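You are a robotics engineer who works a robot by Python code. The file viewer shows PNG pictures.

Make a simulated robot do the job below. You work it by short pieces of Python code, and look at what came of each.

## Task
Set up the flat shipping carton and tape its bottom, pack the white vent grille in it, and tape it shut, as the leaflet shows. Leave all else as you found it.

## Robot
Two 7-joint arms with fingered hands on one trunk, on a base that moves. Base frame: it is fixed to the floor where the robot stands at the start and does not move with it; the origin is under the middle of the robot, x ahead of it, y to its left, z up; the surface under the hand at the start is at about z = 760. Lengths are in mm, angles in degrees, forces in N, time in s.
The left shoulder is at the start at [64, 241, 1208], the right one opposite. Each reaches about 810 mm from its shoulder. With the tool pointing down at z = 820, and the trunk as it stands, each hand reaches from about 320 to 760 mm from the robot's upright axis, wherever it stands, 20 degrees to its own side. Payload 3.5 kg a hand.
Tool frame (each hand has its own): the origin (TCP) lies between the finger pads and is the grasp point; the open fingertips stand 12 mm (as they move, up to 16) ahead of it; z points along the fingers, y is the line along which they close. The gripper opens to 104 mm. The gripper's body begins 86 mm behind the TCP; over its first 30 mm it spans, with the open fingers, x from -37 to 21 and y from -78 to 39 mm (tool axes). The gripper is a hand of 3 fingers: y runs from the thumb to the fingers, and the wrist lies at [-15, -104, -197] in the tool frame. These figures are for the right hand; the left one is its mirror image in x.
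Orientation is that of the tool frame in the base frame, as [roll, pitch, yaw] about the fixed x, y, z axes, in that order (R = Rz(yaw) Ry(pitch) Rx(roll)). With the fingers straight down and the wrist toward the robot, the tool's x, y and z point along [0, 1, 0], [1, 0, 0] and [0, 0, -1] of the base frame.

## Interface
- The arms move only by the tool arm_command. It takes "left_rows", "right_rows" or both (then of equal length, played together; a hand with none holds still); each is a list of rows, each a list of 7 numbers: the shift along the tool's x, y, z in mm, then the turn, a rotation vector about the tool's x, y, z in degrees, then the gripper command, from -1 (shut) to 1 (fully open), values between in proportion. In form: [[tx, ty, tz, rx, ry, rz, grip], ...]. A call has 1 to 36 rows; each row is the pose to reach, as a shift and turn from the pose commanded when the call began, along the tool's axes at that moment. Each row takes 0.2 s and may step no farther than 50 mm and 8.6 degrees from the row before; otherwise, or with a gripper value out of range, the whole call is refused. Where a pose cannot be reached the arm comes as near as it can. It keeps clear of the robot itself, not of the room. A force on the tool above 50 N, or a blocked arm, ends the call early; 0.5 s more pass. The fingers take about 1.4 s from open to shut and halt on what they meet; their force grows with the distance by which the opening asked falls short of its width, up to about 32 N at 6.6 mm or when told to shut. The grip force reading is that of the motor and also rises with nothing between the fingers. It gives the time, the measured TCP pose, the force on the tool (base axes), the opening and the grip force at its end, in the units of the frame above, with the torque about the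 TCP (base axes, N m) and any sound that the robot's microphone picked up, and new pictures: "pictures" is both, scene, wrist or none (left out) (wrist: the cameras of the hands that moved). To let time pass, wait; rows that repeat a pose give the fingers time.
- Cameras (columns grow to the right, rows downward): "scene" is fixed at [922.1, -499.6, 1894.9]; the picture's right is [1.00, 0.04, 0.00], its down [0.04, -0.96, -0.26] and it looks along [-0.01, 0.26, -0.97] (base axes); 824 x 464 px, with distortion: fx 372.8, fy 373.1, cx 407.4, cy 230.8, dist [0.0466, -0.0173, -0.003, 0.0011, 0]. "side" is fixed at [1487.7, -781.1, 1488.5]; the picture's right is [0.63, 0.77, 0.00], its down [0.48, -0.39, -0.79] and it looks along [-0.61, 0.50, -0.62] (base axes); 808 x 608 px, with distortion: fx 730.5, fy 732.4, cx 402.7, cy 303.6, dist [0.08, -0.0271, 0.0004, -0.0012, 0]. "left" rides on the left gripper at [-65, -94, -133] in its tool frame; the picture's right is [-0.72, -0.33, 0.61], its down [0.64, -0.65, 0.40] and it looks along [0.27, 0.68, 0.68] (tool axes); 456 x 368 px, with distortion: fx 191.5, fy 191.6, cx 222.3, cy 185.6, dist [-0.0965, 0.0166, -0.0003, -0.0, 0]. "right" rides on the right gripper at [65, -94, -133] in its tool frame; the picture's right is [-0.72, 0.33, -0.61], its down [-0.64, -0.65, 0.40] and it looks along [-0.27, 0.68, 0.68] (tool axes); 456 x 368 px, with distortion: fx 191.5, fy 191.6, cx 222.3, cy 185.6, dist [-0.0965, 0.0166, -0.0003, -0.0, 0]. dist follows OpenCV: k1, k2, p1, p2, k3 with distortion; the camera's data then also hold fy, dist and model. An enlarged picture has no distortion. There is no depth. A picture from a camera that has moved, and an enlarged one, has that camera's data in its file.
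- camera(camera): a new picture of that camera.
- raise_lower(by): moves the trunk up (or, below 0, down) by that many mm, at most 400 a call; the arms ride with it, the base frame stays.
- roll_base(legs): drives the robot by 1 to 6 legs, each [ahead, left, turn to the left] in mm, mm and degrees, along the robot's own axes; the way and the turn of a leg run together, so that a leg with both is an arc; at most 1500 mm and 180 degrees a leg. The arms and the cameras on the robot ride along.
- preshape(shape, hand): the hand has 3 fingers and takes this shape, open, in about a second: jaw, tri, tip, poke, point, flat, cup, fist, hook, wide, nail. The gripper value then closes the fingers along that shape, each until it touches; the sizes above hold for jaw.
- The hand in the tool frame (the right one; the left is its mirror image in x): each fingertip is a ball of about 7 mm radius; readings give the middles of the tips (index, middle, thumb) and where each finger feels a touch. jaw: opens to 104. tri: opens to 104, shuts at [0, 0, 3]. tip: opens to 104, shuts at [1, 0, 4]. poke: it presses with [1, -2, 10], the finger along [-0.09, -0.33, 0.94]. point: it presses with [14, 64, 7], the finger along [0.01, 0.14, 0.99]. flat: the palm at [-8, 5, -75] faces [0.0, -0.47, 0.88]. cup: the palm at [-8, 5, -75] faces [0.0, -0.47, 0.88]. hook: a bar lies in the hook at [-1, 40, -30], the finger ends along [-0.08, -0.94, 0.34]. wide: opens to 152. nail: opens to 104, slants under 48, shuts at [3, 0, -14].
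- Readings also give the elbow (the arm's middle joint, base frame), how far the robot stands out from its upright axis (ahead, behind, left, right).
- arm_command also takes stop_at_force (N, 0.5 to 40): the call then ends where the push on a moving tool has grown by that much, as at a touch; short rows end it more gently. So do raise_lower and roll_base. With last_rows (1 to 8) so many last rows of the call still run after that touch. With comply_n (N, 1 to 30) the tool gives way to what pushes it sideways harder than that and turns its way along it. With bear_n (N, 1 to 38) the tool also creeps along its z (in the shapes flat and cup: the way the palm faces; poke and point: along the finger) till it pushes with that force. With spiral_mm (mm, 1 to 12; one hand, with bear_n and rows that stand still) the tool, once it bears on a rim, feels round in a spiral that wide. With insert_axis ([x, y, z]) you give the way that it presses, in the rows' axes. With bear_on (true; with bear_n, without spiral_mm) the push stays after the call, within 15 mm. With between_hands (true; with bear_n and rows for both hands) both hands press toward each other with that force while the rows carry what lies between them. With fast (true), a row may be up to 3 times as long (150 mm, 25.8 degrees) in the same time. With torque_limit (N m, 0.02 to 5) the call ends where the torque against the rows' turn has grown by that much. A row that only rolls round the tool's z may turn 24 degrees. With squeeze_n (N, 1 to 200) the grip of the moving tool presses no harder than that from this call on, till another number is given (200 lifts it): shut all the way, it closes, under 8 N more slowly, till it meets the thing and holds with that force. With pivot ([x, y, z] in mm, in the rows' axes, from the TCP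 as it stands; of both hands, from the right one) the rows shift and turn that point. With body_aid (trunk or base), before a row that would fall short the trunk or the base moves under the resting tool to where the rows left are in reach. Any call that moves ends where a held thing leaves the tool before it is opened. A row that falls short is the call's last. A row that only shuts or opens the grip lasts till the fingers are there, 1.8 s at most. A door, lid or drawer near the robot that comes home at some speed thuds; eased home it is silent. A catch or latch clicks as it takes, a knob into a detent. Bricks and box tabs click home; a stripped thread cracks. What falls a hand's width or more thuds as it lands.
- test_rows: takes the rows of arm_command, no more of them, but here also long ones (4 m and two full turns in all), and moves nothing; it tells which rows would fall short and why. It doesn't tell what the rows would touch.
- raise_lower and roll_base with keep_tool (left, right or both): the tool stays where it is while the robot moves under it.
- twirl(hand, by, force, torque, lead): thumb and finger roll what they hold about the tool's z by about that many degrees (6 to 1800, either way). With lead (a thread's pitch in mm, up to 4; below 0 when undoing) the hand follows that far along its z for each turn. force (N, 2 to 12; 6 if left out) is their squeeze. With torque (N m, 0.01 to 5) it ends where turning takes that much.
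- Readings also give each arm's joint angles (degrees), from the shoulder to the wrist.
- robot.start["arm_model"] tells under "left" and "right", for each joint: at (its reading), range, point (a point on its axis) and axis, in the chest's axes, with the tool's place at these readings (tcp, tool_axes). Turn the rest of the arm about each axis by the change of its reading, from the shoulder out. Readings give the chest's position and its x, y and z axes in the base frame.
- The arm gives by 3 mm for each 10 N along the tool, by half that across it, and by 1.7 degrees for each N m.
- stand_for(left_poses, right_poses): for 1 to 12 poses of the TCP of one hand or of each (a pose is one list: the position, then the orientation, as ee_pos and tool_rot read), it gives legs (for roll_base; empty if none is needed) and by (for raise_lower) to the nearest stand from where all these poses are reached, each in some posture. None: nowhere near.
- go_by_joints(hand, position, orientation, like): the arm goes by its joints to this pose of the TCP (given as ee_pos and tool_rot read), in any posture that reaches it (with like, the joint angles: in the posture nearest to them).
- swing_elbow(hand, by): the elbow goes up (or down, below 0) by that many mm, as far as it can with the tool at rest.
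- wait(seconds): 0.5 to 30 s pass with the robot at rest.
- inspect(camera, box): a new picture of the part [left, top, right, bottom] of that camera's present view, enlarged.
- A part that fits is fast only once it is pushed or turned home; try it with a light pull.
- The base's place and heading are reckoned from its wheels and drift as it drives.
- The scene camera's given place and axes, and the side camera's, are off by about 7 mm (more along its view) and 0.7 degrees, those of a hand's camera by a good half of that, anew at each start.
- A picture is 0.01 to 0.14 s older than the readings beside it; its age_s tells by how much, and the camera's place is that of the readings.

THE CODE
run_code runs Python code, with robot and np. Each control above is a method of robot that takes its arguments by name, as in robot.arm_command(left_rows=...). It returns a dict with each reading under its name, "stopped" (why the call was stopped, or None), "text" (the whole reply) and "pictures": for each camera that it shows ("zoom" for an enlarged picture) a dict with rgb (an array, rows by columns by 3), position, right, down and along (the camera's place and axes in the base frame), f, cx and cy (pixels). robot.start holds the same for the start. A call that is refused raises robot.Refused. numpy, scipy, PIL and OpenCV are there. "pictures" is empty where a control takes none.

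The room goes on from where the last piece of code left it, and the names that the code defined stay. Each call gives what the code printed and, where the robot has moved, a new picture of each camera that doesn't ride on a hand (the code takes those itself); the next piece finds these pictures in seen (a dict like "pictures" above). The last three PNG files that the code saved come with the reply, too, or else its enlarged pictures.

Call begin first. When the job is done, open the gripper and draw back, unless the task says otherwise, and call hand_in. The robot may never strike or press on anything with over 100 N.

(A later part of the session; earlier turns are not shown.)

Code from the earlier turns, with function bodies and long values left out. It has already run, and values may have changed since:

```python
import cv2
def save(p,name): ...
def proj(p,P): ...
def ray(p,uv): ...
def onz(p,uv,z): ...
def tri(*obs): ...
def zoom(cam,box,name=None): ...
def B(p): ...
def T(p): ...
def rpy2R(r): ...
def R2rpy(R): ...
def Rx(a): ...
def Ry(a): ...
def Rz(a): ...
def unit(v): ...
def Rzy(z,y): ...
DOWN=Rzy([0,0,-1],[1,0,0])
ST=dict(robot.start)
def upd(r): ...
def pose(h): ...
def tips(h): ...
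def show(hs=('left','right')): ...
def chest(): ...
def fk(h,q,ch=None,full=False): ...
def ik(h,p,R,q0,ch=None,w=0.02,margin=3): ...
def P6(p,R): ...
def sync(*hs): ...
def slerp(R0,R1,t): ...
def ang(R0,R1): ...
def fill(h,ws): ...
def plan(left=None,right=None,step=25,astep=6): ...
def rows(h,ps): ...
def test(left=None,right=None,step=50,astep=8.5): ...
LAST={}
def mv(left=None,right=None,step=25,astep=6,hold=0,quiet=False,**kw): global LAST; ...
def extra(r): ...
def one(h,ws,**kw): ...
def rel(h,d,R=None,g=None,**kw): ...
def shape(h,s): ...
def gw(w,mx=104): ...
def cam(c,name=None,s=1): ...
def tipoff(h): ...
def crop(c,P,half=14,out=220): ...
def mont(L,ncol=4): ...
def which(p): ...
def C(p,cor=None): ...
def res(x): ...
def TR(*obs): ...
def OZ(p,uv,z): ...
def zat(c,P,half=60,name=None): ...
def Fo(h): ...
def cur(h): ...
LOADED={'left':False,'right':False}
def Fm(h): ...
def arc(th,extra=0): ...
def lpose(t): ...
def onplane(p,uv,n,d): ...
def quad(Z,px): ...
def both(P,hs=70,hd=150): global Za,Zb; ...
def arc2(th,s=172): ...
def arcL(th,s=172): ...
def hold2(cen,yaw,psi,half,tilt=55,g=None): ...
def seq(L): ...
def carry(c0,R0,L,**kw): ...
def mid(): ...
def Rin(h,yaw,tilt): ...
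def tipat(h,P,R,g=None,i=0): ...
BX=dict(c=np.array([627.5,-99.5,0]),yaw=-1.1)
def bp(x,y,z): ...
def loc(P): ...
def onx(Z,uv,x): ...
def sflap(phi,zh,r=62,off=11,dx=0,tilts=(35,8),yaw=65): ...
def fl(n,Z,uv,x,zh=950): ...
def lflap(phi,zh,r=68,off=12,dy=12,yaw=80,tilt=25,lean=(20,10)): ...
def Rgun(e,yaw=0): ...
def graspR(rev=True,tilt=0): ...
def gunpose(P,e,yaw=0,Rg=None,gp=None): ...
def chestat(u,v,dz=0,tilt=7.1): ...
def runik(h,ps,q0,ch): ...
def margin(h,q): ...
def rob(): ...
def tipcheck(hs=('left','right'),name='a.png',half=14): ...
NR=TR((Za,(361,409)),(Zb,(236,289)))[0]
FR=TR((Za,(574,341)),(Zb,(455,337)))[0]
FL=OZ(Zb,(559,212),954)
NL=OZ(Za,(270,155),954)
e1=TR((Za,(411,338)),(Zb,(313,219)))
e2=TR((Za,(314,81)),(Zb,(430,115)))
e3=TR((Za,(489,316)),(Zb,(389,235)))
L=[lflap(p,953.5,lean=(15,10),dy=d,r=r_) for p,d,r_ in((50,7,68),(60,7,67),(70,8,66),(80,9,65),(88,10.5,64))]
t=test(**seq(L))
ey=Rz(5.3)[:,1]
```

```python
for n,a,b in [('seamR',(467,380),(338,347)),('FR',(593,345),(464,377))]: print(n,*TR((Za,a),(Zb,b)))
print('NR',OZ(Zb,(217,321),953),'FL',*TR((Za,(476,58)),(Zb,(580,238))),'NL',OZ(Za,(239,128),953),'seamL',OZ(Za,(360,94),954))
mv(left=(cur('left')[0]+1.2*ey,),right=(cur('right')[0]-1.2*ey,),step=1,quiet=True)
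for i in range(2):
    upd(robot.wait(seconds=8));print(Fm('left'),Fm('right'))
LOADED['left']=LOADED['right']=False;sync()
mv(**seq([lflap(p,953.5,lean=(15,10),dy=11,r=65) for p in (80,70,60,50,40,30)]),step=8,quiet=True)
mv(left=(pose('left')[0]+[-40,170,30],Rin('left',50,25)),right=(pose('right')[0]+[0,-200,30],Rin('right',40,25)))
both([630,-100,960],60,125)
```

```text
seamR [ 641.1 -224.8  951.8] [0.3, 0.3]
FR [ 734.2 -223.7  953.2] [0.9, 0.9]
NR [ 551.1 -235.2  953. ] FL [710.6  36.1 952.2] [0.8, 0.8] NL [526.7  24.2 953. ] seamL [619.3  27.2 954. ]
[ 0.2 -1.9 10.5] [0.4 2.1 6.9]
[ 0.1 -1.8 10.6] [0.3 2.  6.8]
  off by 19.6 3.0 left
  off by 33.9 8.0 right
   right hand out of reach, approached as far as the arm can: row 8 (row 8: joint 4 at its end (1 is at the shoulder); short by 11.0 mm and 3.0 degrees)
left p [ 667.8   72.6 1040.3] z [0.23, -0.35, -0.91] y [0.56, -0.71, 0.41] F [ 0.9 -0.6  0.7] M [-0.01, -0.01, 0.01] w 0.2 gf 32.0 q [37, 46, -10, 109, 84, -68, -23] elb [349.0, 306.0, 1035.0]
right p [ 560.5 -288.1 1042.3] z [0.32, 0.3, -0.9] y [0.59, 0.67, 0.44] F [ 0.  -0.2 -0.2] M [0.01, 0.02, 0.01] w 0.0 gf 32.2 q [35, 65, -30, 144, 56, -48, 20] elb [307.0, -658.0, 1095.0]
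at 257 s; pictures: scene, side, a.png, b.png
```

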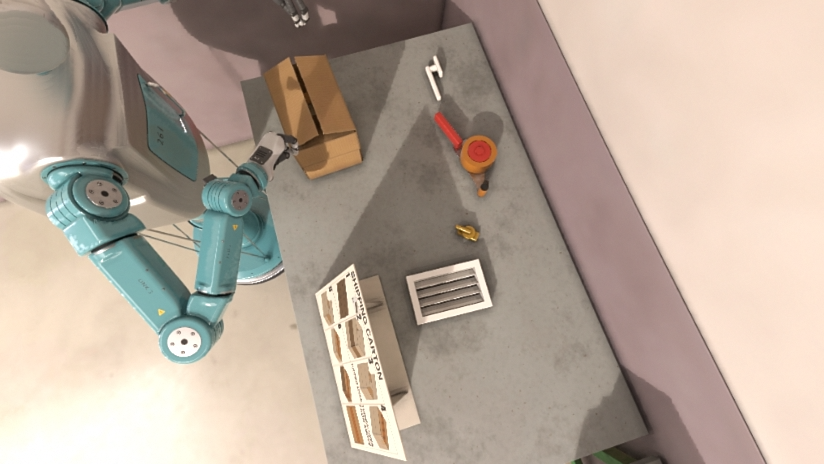

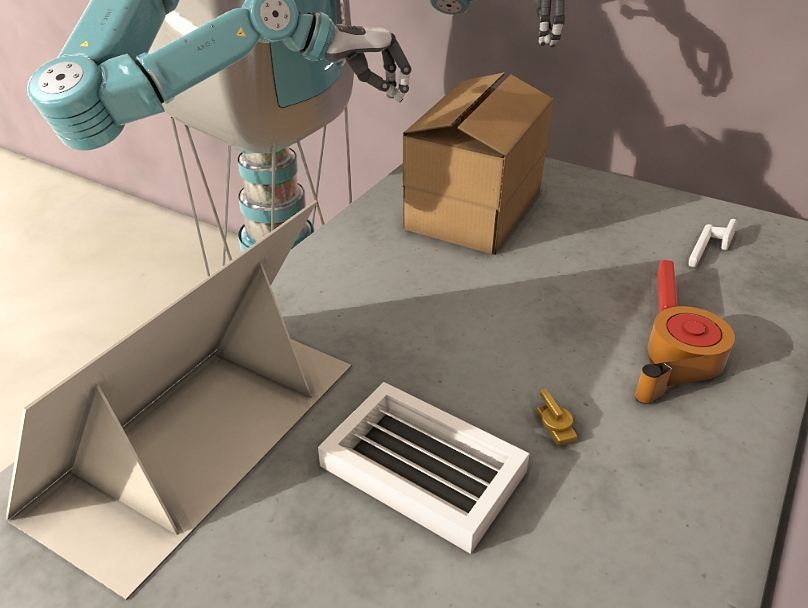

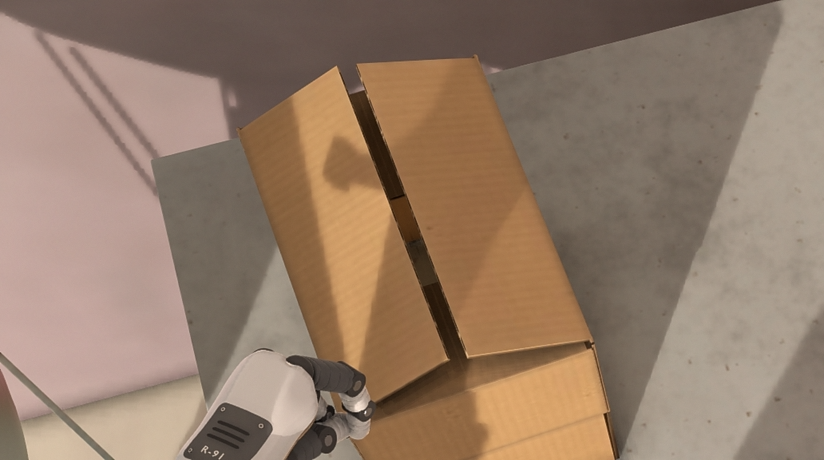

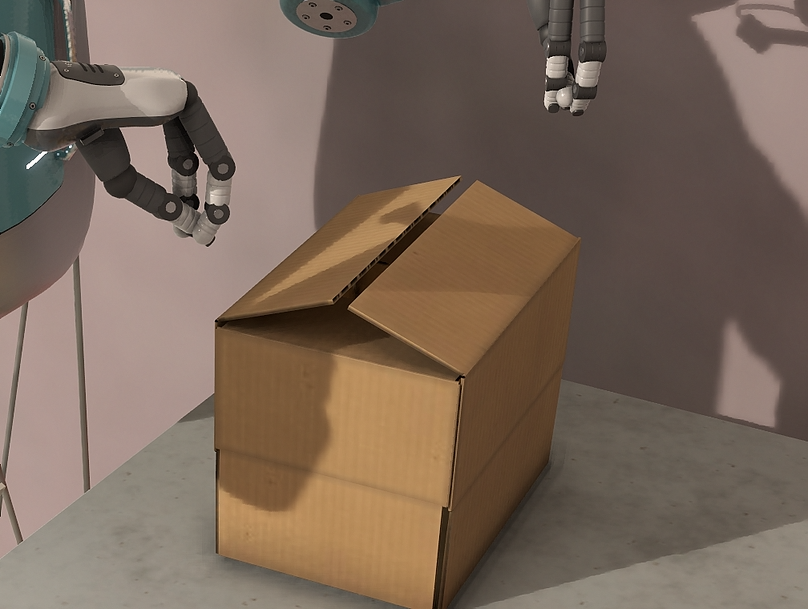

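```python
def go(left=None,right=None,**kw):
    t=test(left=left,right=right).split('\n')
    t=[l for l in t if 'fingertips at' not in l]
    if not t[0].startswith('every'):
        print('NOT MOVED:',*t);return None
    return mv(left=left,right=right,**kw)
sync()
go(right=([680,-370,1020],Rz(15)@Ry(-25)@DOWN),left=([660,110,1020],Rz(-10)@Ry(-25)@DOWN))
Ga=zat('scene',[1045,-215,790],39,'a.png');Gb=zat('side',[1045,-215,790],55,'b.png');Gc=zat('side',[1072,-420,790],51,'c.png')
Gd=zat('scene',[1072,-400,790],39)
```

```text
left p [ 661.3  109.7 1019.7] z [0.42, -0.08, -0.91] y [0.89, -0.16, 0.42] F [0.  0.  0.1] M [0.01, -0.01, -0.01] w 0.2 gf 31.9 q [22, 42, -7, 133, 30, -72, 26] elb [302.0, 291.0, 994.0]
right p [ 681.9 -369.4 1019.7] z [0.41, 0.11, -0.91] y [0.88, 0.23, 0.42] F [-0.4 -0.2 -0.2] M [-0.01, 0.01, -0.01] w 0.0 gf 31.6 q [37, 52, -29, 129, 30, -64, 38] elb [337.0, -618.0, 1047.0]
at 259 s; pictures: scene, side, a.png, b.png, c.png
```

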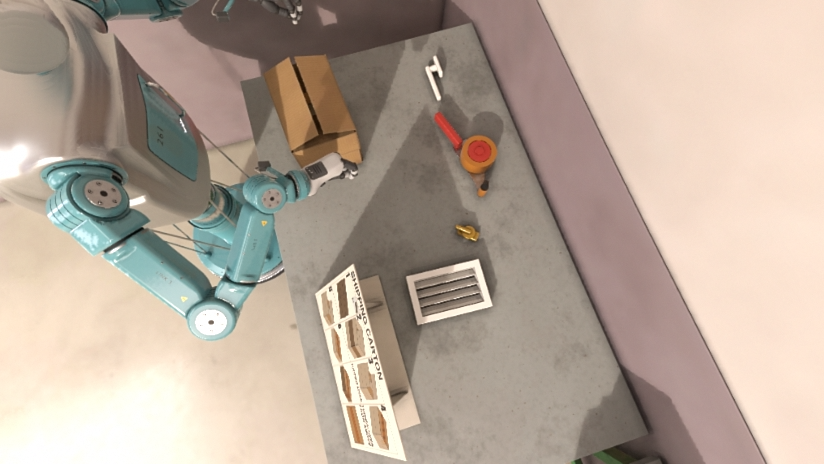

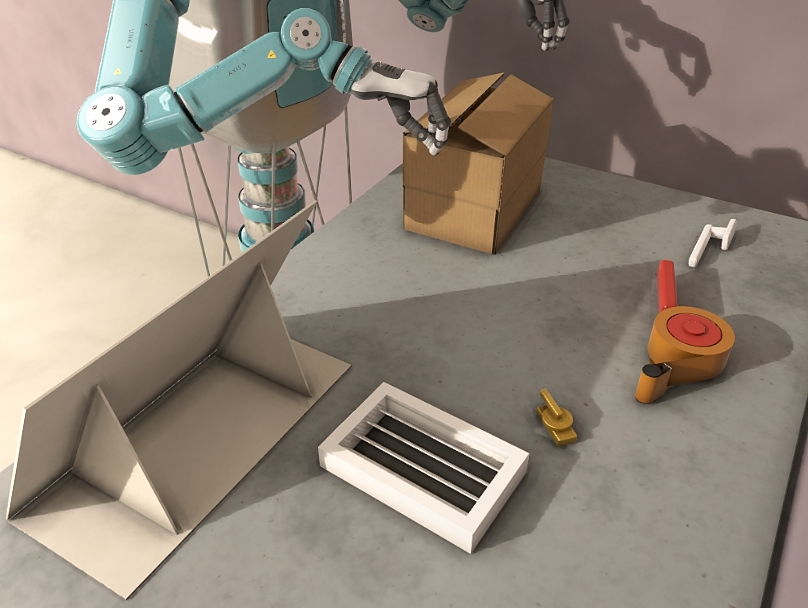

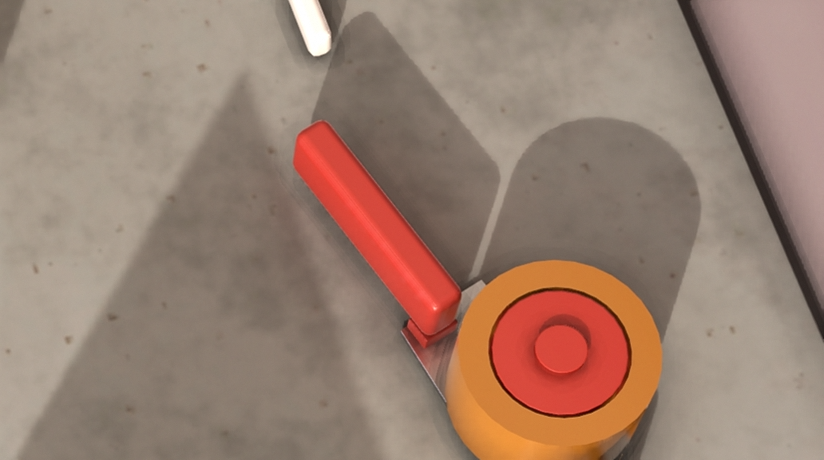

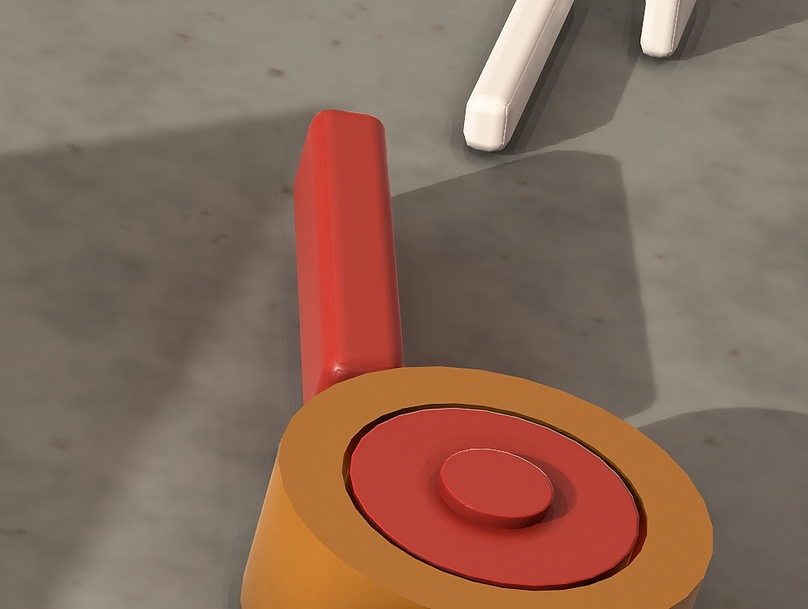

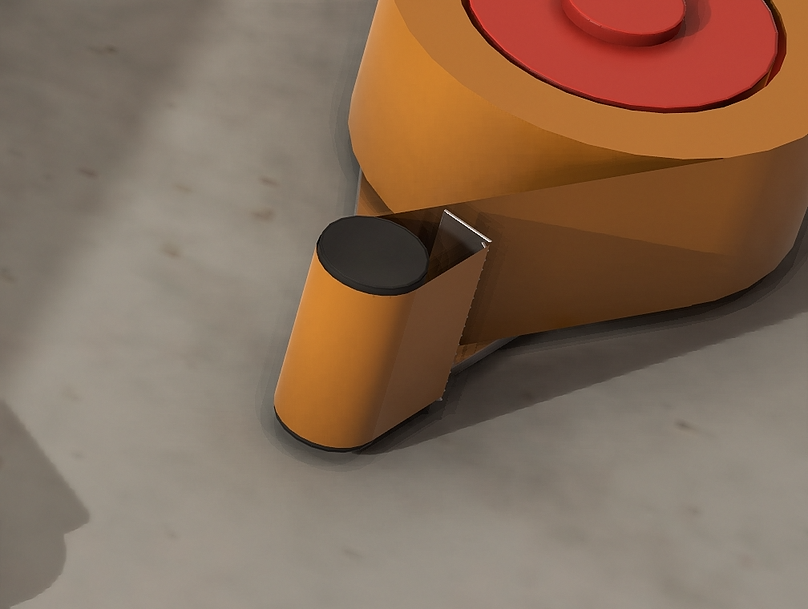

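```python
save(Gd,'a.png')
print('handle end top',TR((Ga,(315,124)),(Gb,(351,113))))
print('handle root top near corner',TR((Ga,(438,307)),(Gb,(337,366))))
for zz in(806,):
    for n,uv in [('e1',(303,130)),('e2',(328,121)),('r1',(433,313)),('r2',(462,295))]: print(n,OZ(Ga,uv,zz))
    for n,uv in [('e1',(316,113)),('e2',(386,121)),('r1',(330,372)),('r2',(403,366))]: print(n,OZ(Gb,uv,zz))
print('hub',TR((Ga,(561,349)),(Gb,(496,482))))
for n,uv in [('roller c',(373,253)),('rl',(318,245)),('rr',(428,262)),('blade tip',(492,242)),('blade root',(445,209))]: print(n,OZ(Gc,uv,815))
for uv in[(454,352),(661,352),(557,261),(560,444)]: print(OZ(Ga,uv,813))
```

```text
handle end top (array([1008.8, -147.2,  804.4]), [1.2, 1.2])
handle root top near corner (array([1038.7, -270.7,  803.7]), [0.7, 0.7])
e1 [1002.  -148.9  806. ]
e2 [1016.9 -147.5  806. ]
r1 [1035. -274.  806.]
r2 [1053.3 -268.3  806. ]
e1 [ 999.3 -156.4  806. ]
e2 [1018.2 -149.7  806. ]
r1 [1037.7 -278.3  806. ]
r2 [1054.  -265.2  806. ]
hub (array([1089.4, -318.5,  818.1]), [0.0, 0.0])
roller c [1063.7 -435.9  815. ]
rl [1052.3 -439.8  815. ]
rr [1075.2 -432.3  815. ]
blade tip [1085.7 -418.2  815. ]
blade root [1073.5 -412.8  815. ]
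[1036.2 -301.9  813. ]
[1141.6 -333.   813. ]
[1106.5 -266.9  813. ]
[1072.4 -367.7  813. ]
at 259 s; pictures: a.png
```

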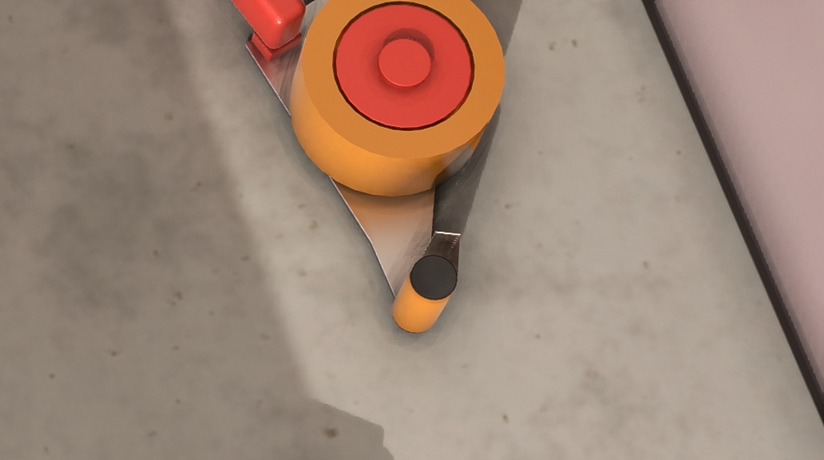

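```python
print(TR((Gd,(434,277)),(Gc,(373,253))),TR((Gd,(461,235)),(Gc,(492,242))))
go(right=([800,-380,980],Rz(15)@Ry(-30)@DOWN),left=([760,140,1020],Rz(-5)@Ry(-35)@DOWN))
r=upd(robot.raise_lower(by=-80,keep_tool='both'));sync();print(extra(r));show()
cp,cR=chest();print(cp,np.degrees(np.arcsin(-cR[2,0])),ST['trunk travel left (down, up)'])
```

```text
(array([1063.9, -437.3,  816.2]), [0.0, 0.0]) (array([1085.7, -419. ,  815.6]), [0.1, 0.1])
left p [ 757.5  141.9 1020.6] z [0.57, -0.05, -0.82] y [0.82, -0.07, 0.57] F [ 0.1 -0.4  0.8] M [-0.01, 0.0, -0.02] w 0.2 gf 31.9 q [29, 35, -10, 115, 20, -56, 22] elb [336.0, 260.0, 982.0]
right p [ 796.7 -382.   978. ] z [0.48, 0.13, -0.87] y [0.84, 0.23, 0.5] F [-0.4  0.   0.3] M [0.03, 0.01, 0.02] w 0.0 gf 32.4 q [45, 42, -35, 99, 30, -43, 26] elb [379.0, -576.0, 1034.0]

left p [ 757.7  142.3 1021.1] z [0.57, -0.05, -0.82] y [0.82, -0.07, 0.57] F [-0.2 -0.2 -0.2] M [0.03, 0.01, -0.01] w 0.2 gf 31.8 q [40, 39, -8, 123, 27, -70, 24] elb [381.0, 276.0, 933.0]
right p [ 797.1 -383.6  979. ] z [0.48, 0.13, -0.87] y [0.84, 0.22, 0.5] F [0.  0.6 0. ] M [0.01, -0.03, 0.01] w 0.0 gf 31.9 q [54, 46, -32, 110, 35, -56, 28] elb [411.0, -596.0, 981.0]
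[ 223.1 -147.9 1134.1] 11.19215289966617 [-224.0, 530.0]
at 263 s; pictures: scene, side
```

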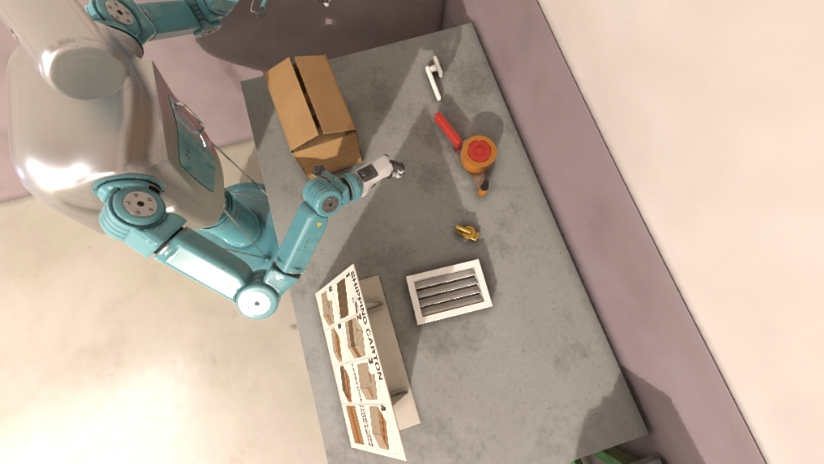

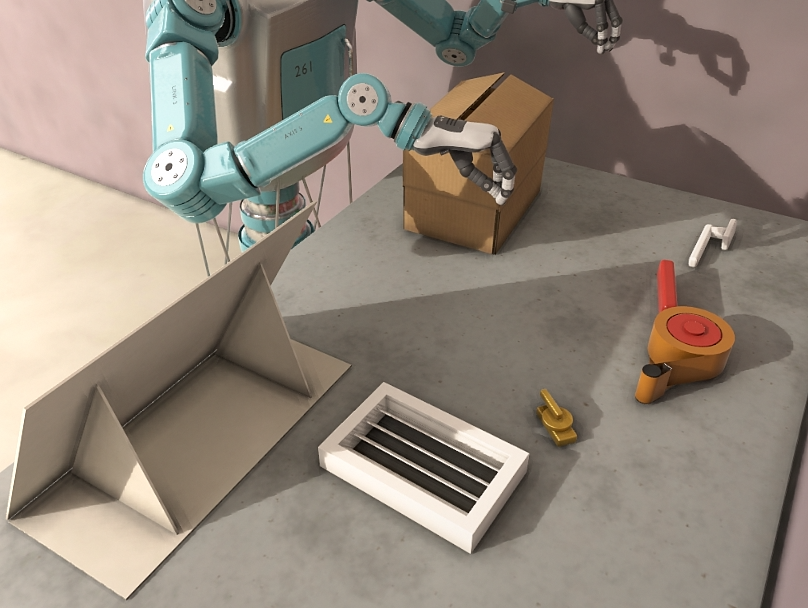

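```python
Za=zoom('scene',[170,130,330,290],'a.png');Zb=zoom('side',[180,90,420,290],'b.png')
p=cam('right');im=p['rgb'];save(cv2.resize(im,None,fx=2,fy=2),'c.png')
```

```text
at 263 s; pictures: a.png, b.png, c.png
```

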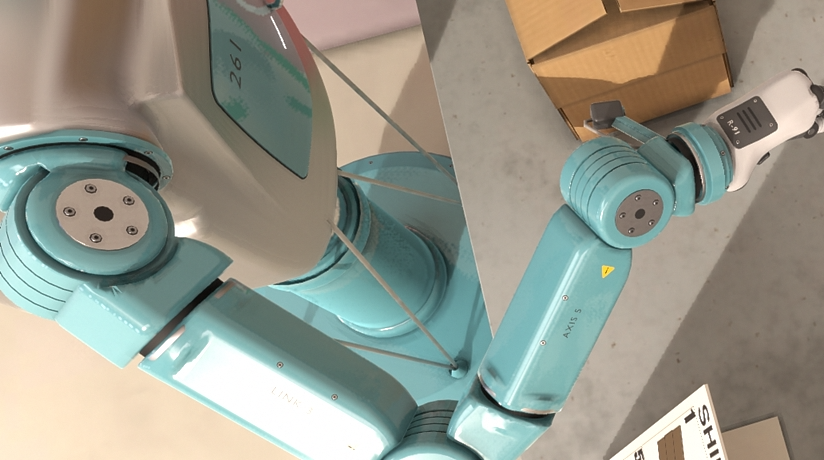

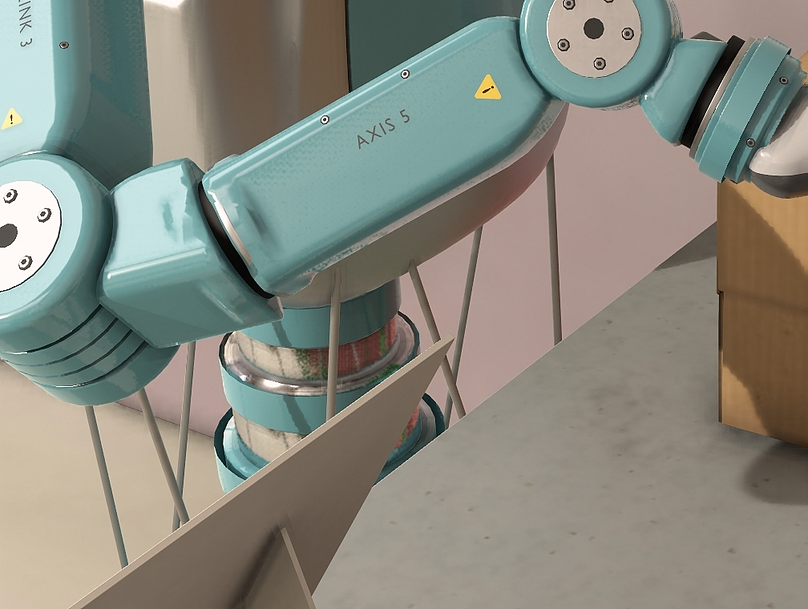

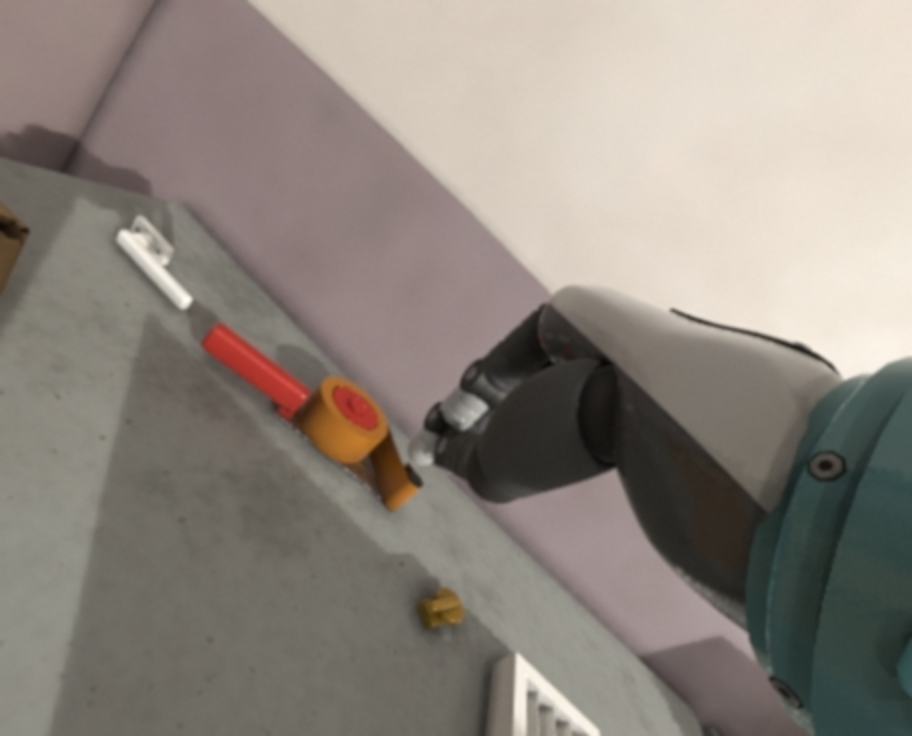

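```python
go(right=([800,-380,1050],Rz(10)@Ry(-40)@DOWN,1),left=([720,40,1080],Rz(-10)@Ry(-45)@DOWN))
print(ST['stands out'])
d=Rz(-30)@np.array([50,-30,0.])
r=upd(robot.roll_base(legs=[[0,0,30],[float(d[0]),float(d[1]),0]]));sync();print(extra(r),rob());show()
```

```text
left p [ 719.9   41.2 1079.9] z [0.7, -0.12, -0.71] y [0.7, -0.12, 0.71] F [-0.2  0.5  0.3] M [-0.03, 0.02, 0.02] w 0.2 gf 32.3 q [46, 29, -17, 136, 14, -78, 29] elb [417.0, 234.0, 926.0]
right p [ 800.7 -377.1 1048.9] z [0.64, 0.11, -0.76] y [0.75, 0.14, 0.64] F [-0.3  0.1 -0.3] M [0.04, -0.0, -0.01] w 48.3 gf 0.0 q [56, 42, -28, 115, 24, -60, 35] elb [421.0, -581.0, 982.0]
[692.0, 240.0, 450.0, 511.0]
 (array([ 201.5, -179. ]), 29.400000000000002)
left p [ 602.6  265.3 1080.5] z [0.67, 0.24, -0.7] y [0.66, 0.24, 0.71] F [-0.  -0.3  0.2] M [0.02, 0.0, 0.01] w 0.2 gf 31.6 q [46, 29, -17, 136, 14, -78, 29] elb [242.0, 287.0, 923.0]
right p [ 878.4  -59.1 1048.8] z [0.5, 0.4, -0.77] y [0.59, 0.49, 0.64] F [-0.   0.2  0.1] M [0.01, -0.0, -0.01] w 94.5 gf 0.0 q [56, 43, -28, 115, 24, -60, 35] elb [651.0, -424.0, 983.0]
at 268 s; pictures: scene, side
```

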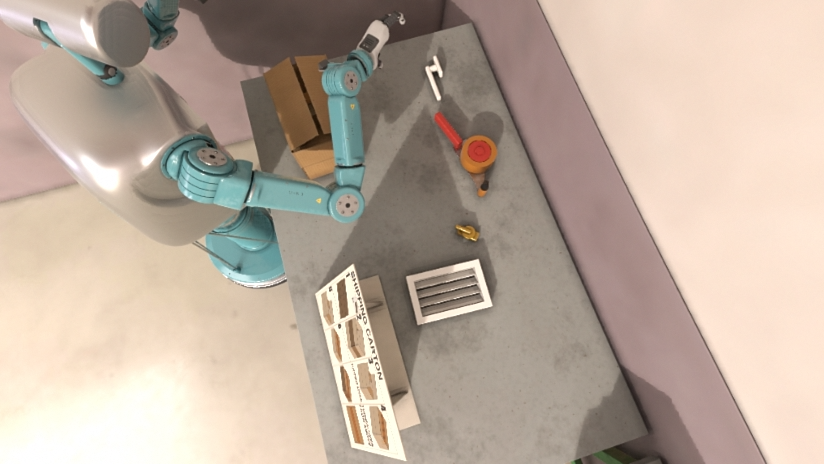

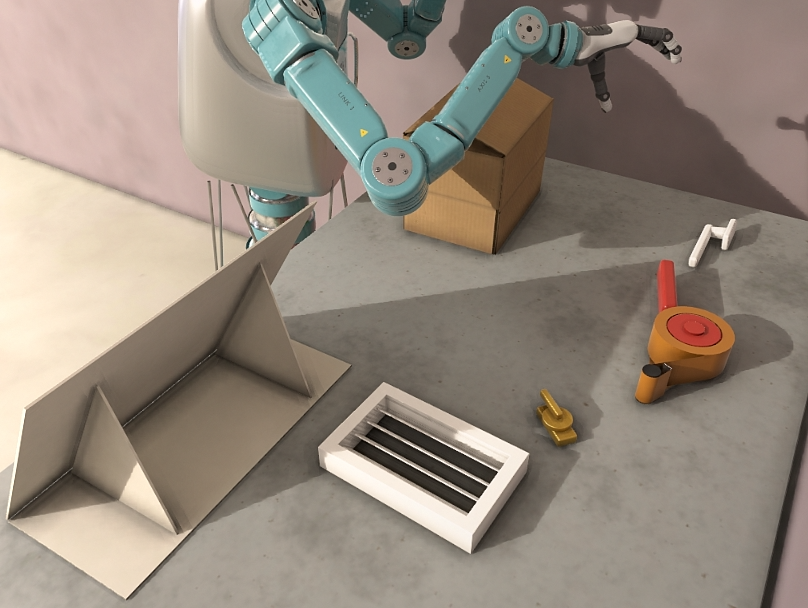

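```python
Rg0=Rz(16.4)@DOWN
hd=np.array([-np.sin(np.radians(16.4)),np.cos(np.radians(16.4)),0])
G0=np.array([1045,-271,785.])+30*hd
print(test(right=[([960,-220,960],Rz(20)@Ry(-20)@DOWN),(G0+[0,0,70],Rg0),(G0,Rg0)]))
go(right=[([960,-220,960],Rz(20)@Ry(-20)@DOWN,gw(46)),(G0+[0,0,70],Rg0)],hold=4)
print(ST['right_fingertips'])
tipcheck(['right'],half=22)
zat('side',G0+[0,0,30],90,'b.png');cam('right','c.png',2)
```

```text
every row is in reach
right fingertips at the last pose, as now bent (base frame): [[1102.0, 151.0, 783.0], [1113.0, 138.0, 782.0], [1011.0, 78.0, 784.0]]
right p [1035.8 -243.   854.6] z [-0.0, 0.0, -1.0] y [0.96, 0.28, 0.0] F [-0.7  0.2 -0.7] M [-0.02, 0.01, 0.0] w 45.6 gf 0.0 q [70, 38, -31, 50, 41, -64, 9] elb [679.0, -382.0, 1024.0]
[[6.4, 29.9, 3.9], [-10.7, 29.2, 3.7], [0.6, -31.0, 2.6]]
at 275 s; pictures: scene, side, a.png, b.png, c.png
```

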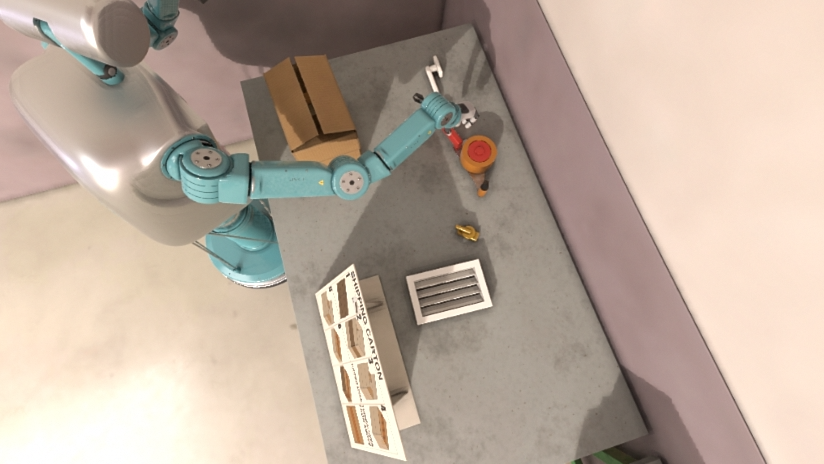

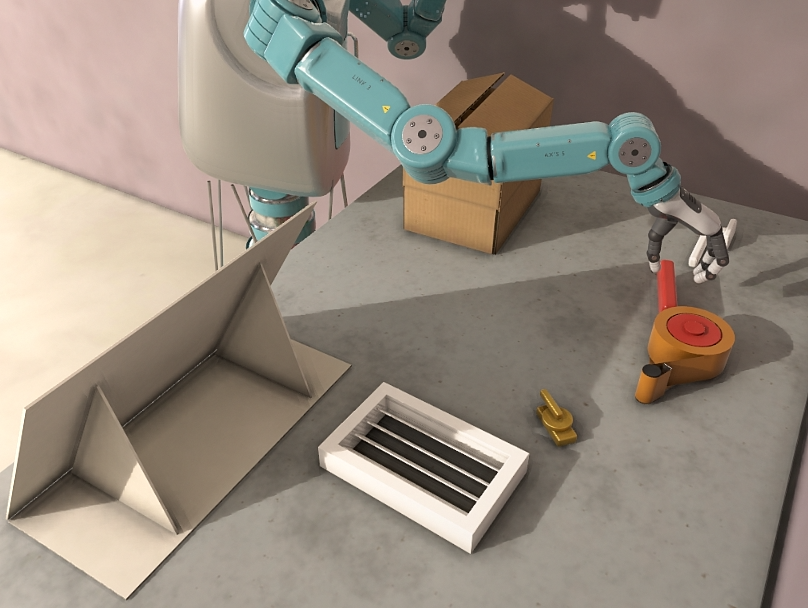

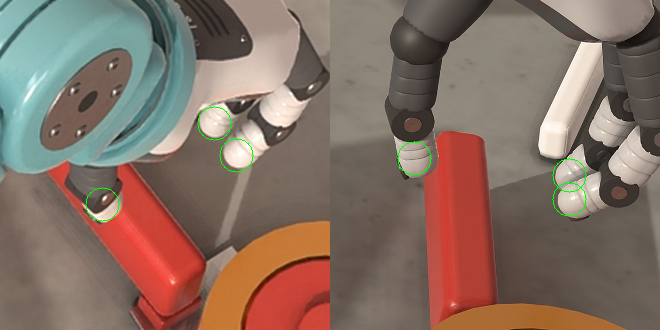

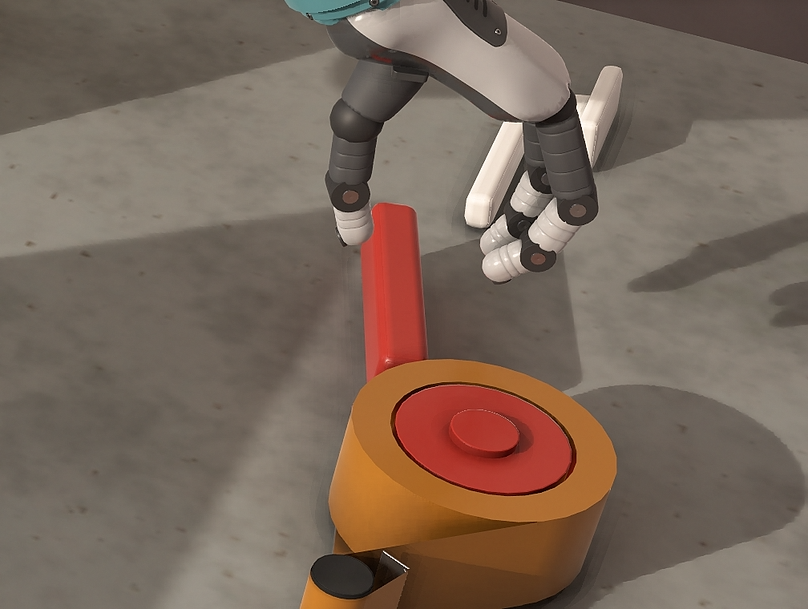

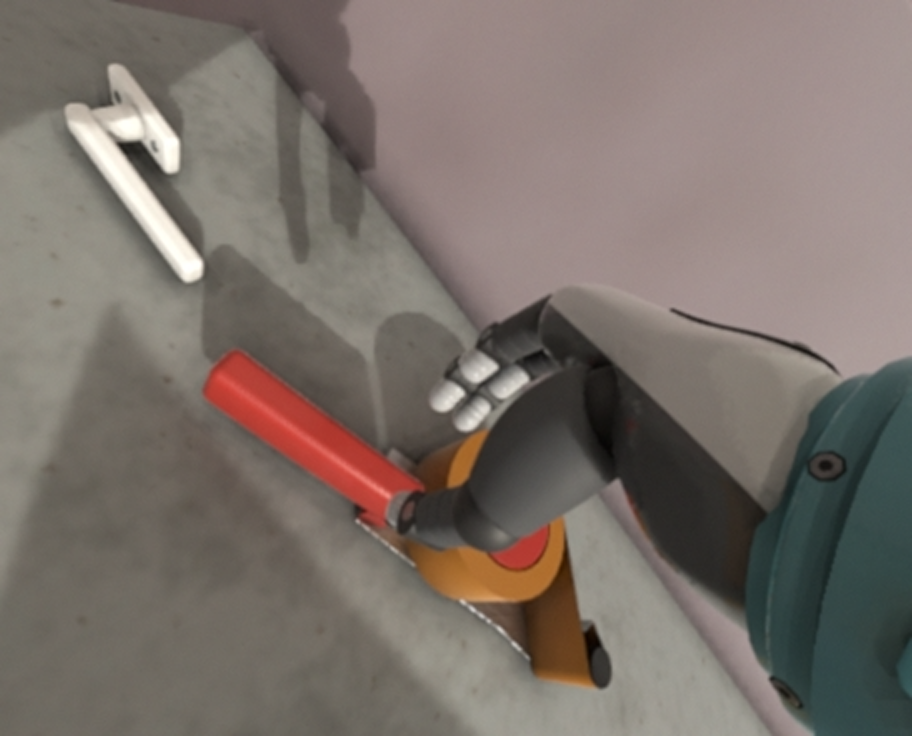

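```python
G0[2]=788
go(right=(G0,Rg0),step=6,stop_at_force=5)
if not LAST['stopped']:
    mv(right=(None,None,-1),hold=6);print(ST['right_fingertips'],Fm('right'))
    Zq=zat('side',G0+[0,-40,20],90,'a.png')
    LOADED['right']=True
    rel('right',[0,0,12],step=2,hold=4);print(Fm('right'))
    zat('side',G0+[0,-40,20],90,'b.png');cam('right','c.png',2)
```

```text
right p [1037.9 -241.5  788.7] z [-0.0, 0.0, -1.0] y [0.96, 0.28, 0.0] F [-0.  -0.1  0.7] M [0.04, 0.03, 0.04] w 45.6 gf 0.1 q [68, 34, -31, 40, 40, -53, 5] elb [674.0, -364.0, 1007.0]
   right_touch: [[8.0, 8.7, 3.9], [-12.2, 9.0, 4.0], [1.3, -14.1, 3.0]]
right p [1038.  -241.9  788.8] z [0.0, -0.0, -1.0] y [0.96, 0.28, 0.0] F [ 0.3 -1.   1.2] M [-0.03, -0.01, -0.03] w 11.1 gf 31.8 q [68, 34, -31, 40, 40, -53, 5] elb [674.0, -364.0, 1007.0]
[[8.1, 12.0, 3.9], [-12.1, 13.1, 4.2], [1.1, -18.8, 2.3]] [ 0.3 -0.5  0.2]
   right_touch: [[7.9, 8.8, 3.7], [-8.1, 9.3, 4.9], [2.4, -13.8, 3.1]]
right p [1038.2 -240.9  799.2] z [-0.0, 0.0, -1.0] y [0.96, 0.28, -0.0] F [-0.7 -0.4 -2.4] M [-0.03, 0.12, -0.04] w 11.4 gf 32.1 q [68, 34, -31, 41, 40, -55, 6] elb [676.0, -368.0, 1011.0]
[ 0.1 -0.2 -2.8]
at 283 s; pictures: scene, side, a.png, b.png, c.png
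```

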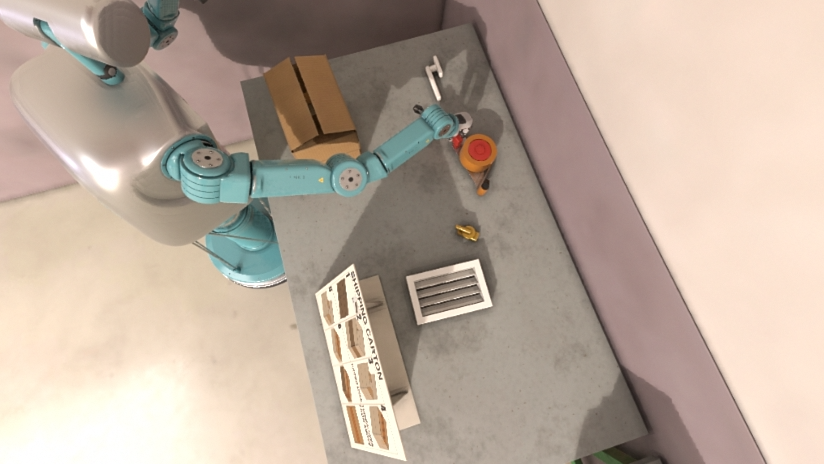

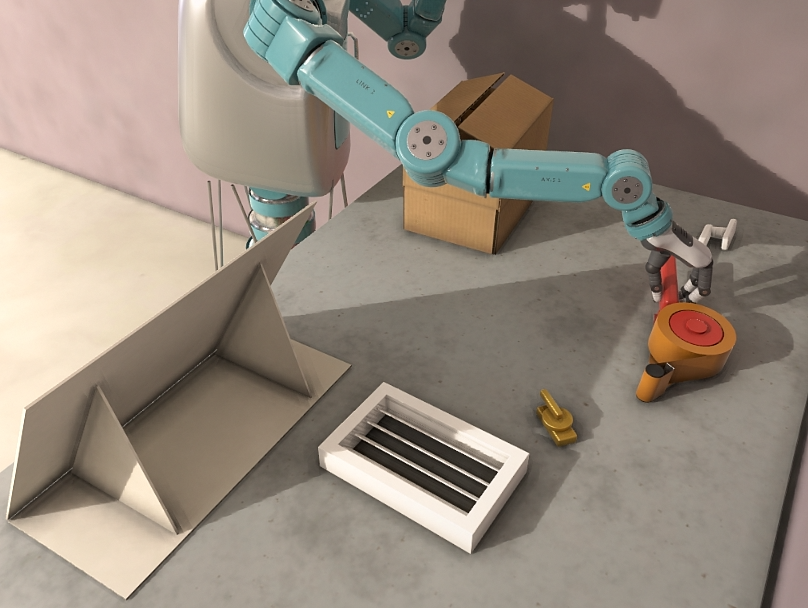

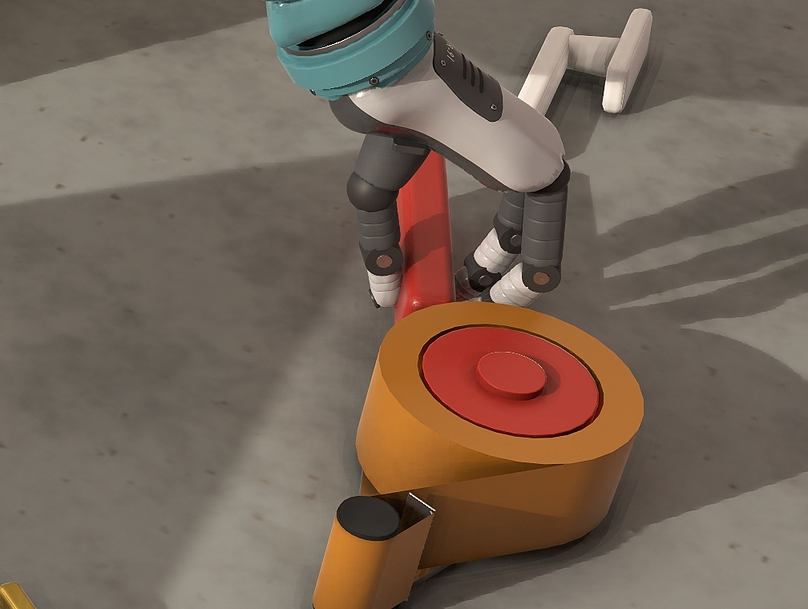

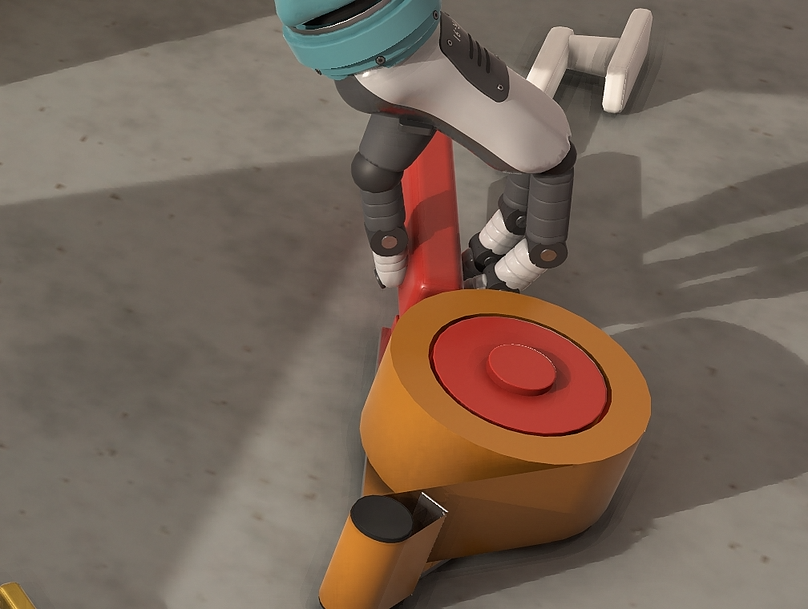

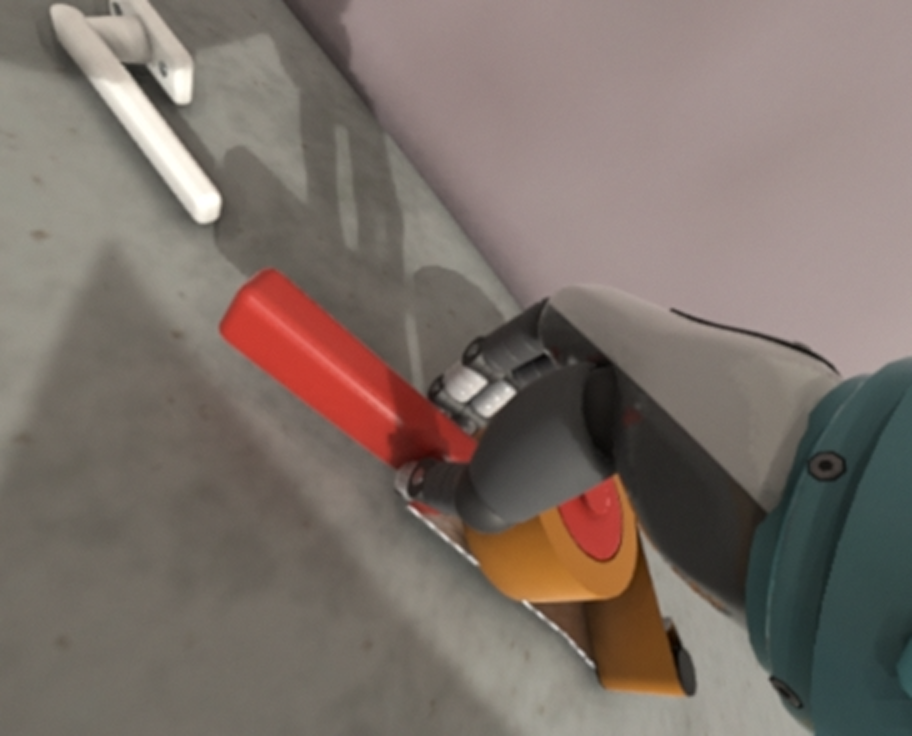

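```python
for i in range(3):
    rel('right',[0,0,10],step=3,hold=4);print(Fm('right'),ST['right_fingertips'])
zat('side',G0+[0,-60,30],100,'b.png');cam('right','c.png',2)
```

```text
right_touch: [[8.0, 9.2, 4.2], [-8.0, 9.2, 5.1], [2.1, -13.4, 3.1]]
right p [1038.2 -240.3  809.6] z [-0.01, 0.0, -1.0] y [0.96, 0.28, -0.01] F [ 0.2  0.3 -3.3] M [0.03, 0.14, -0.02] w 11.0 gf 31.8 q [68, 35, -30, 43, 40, -57, 6] elb [676.0, -371.0, 1009.0]
[ 0.2 -0.1 -3. ] [[8.1, 12.0, 3.9], [-7.8, 13.1, 4.6], [1.3, -17.4, 3.6]]
   right_touch: [[5.4, 9.0, 4.6], [-9.0, 9.1, 5.2], [2.2, -12.5, 2.9]]
right p [1037.8 -240.7  819.7] z [-0.0, 0.01, -1.0] y [0.96, 0.29, -0.0] F [-0.3 -0.3 -3.5] M [0.09, 0.14, 0.05] w 11.2 gf 31.8 q [68, 36, -30, 45, 40, -59, 7] elb [679.0, -375.0, 1015.0]
[ 0.1 -0.3 -3.3] [[7.7, 12.1, 4.2], [-7.8, 13.1, 4.6], [1.3, -17.4, 3.6]]
   right_touch: [[6.3, 9.3, 4.7], [-11.5, 6.0, 2.8], [4.4, -13.3, 2.9]]
right p [1038.8 -242.9  831.3] z [0.0, -0.0, -1.0] y [0.96, 0.29, -0.0] F [-0.5 -0.7 -2.5] M [0.15, 0.14, -0.02] w 11.1 gf 32.0 q [69, 36, -30, 46, 40, -60, 7] elb [677.0, -376.0, 1021.0]
[-0.  -0.2 -3. ] [[6.3, 13.4, 4.6], [-12.8, 10.4, 3.4], [6.3, -18.3, 2.8]]
at 288 s; pictures: scene, side, b.png, c.png
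```

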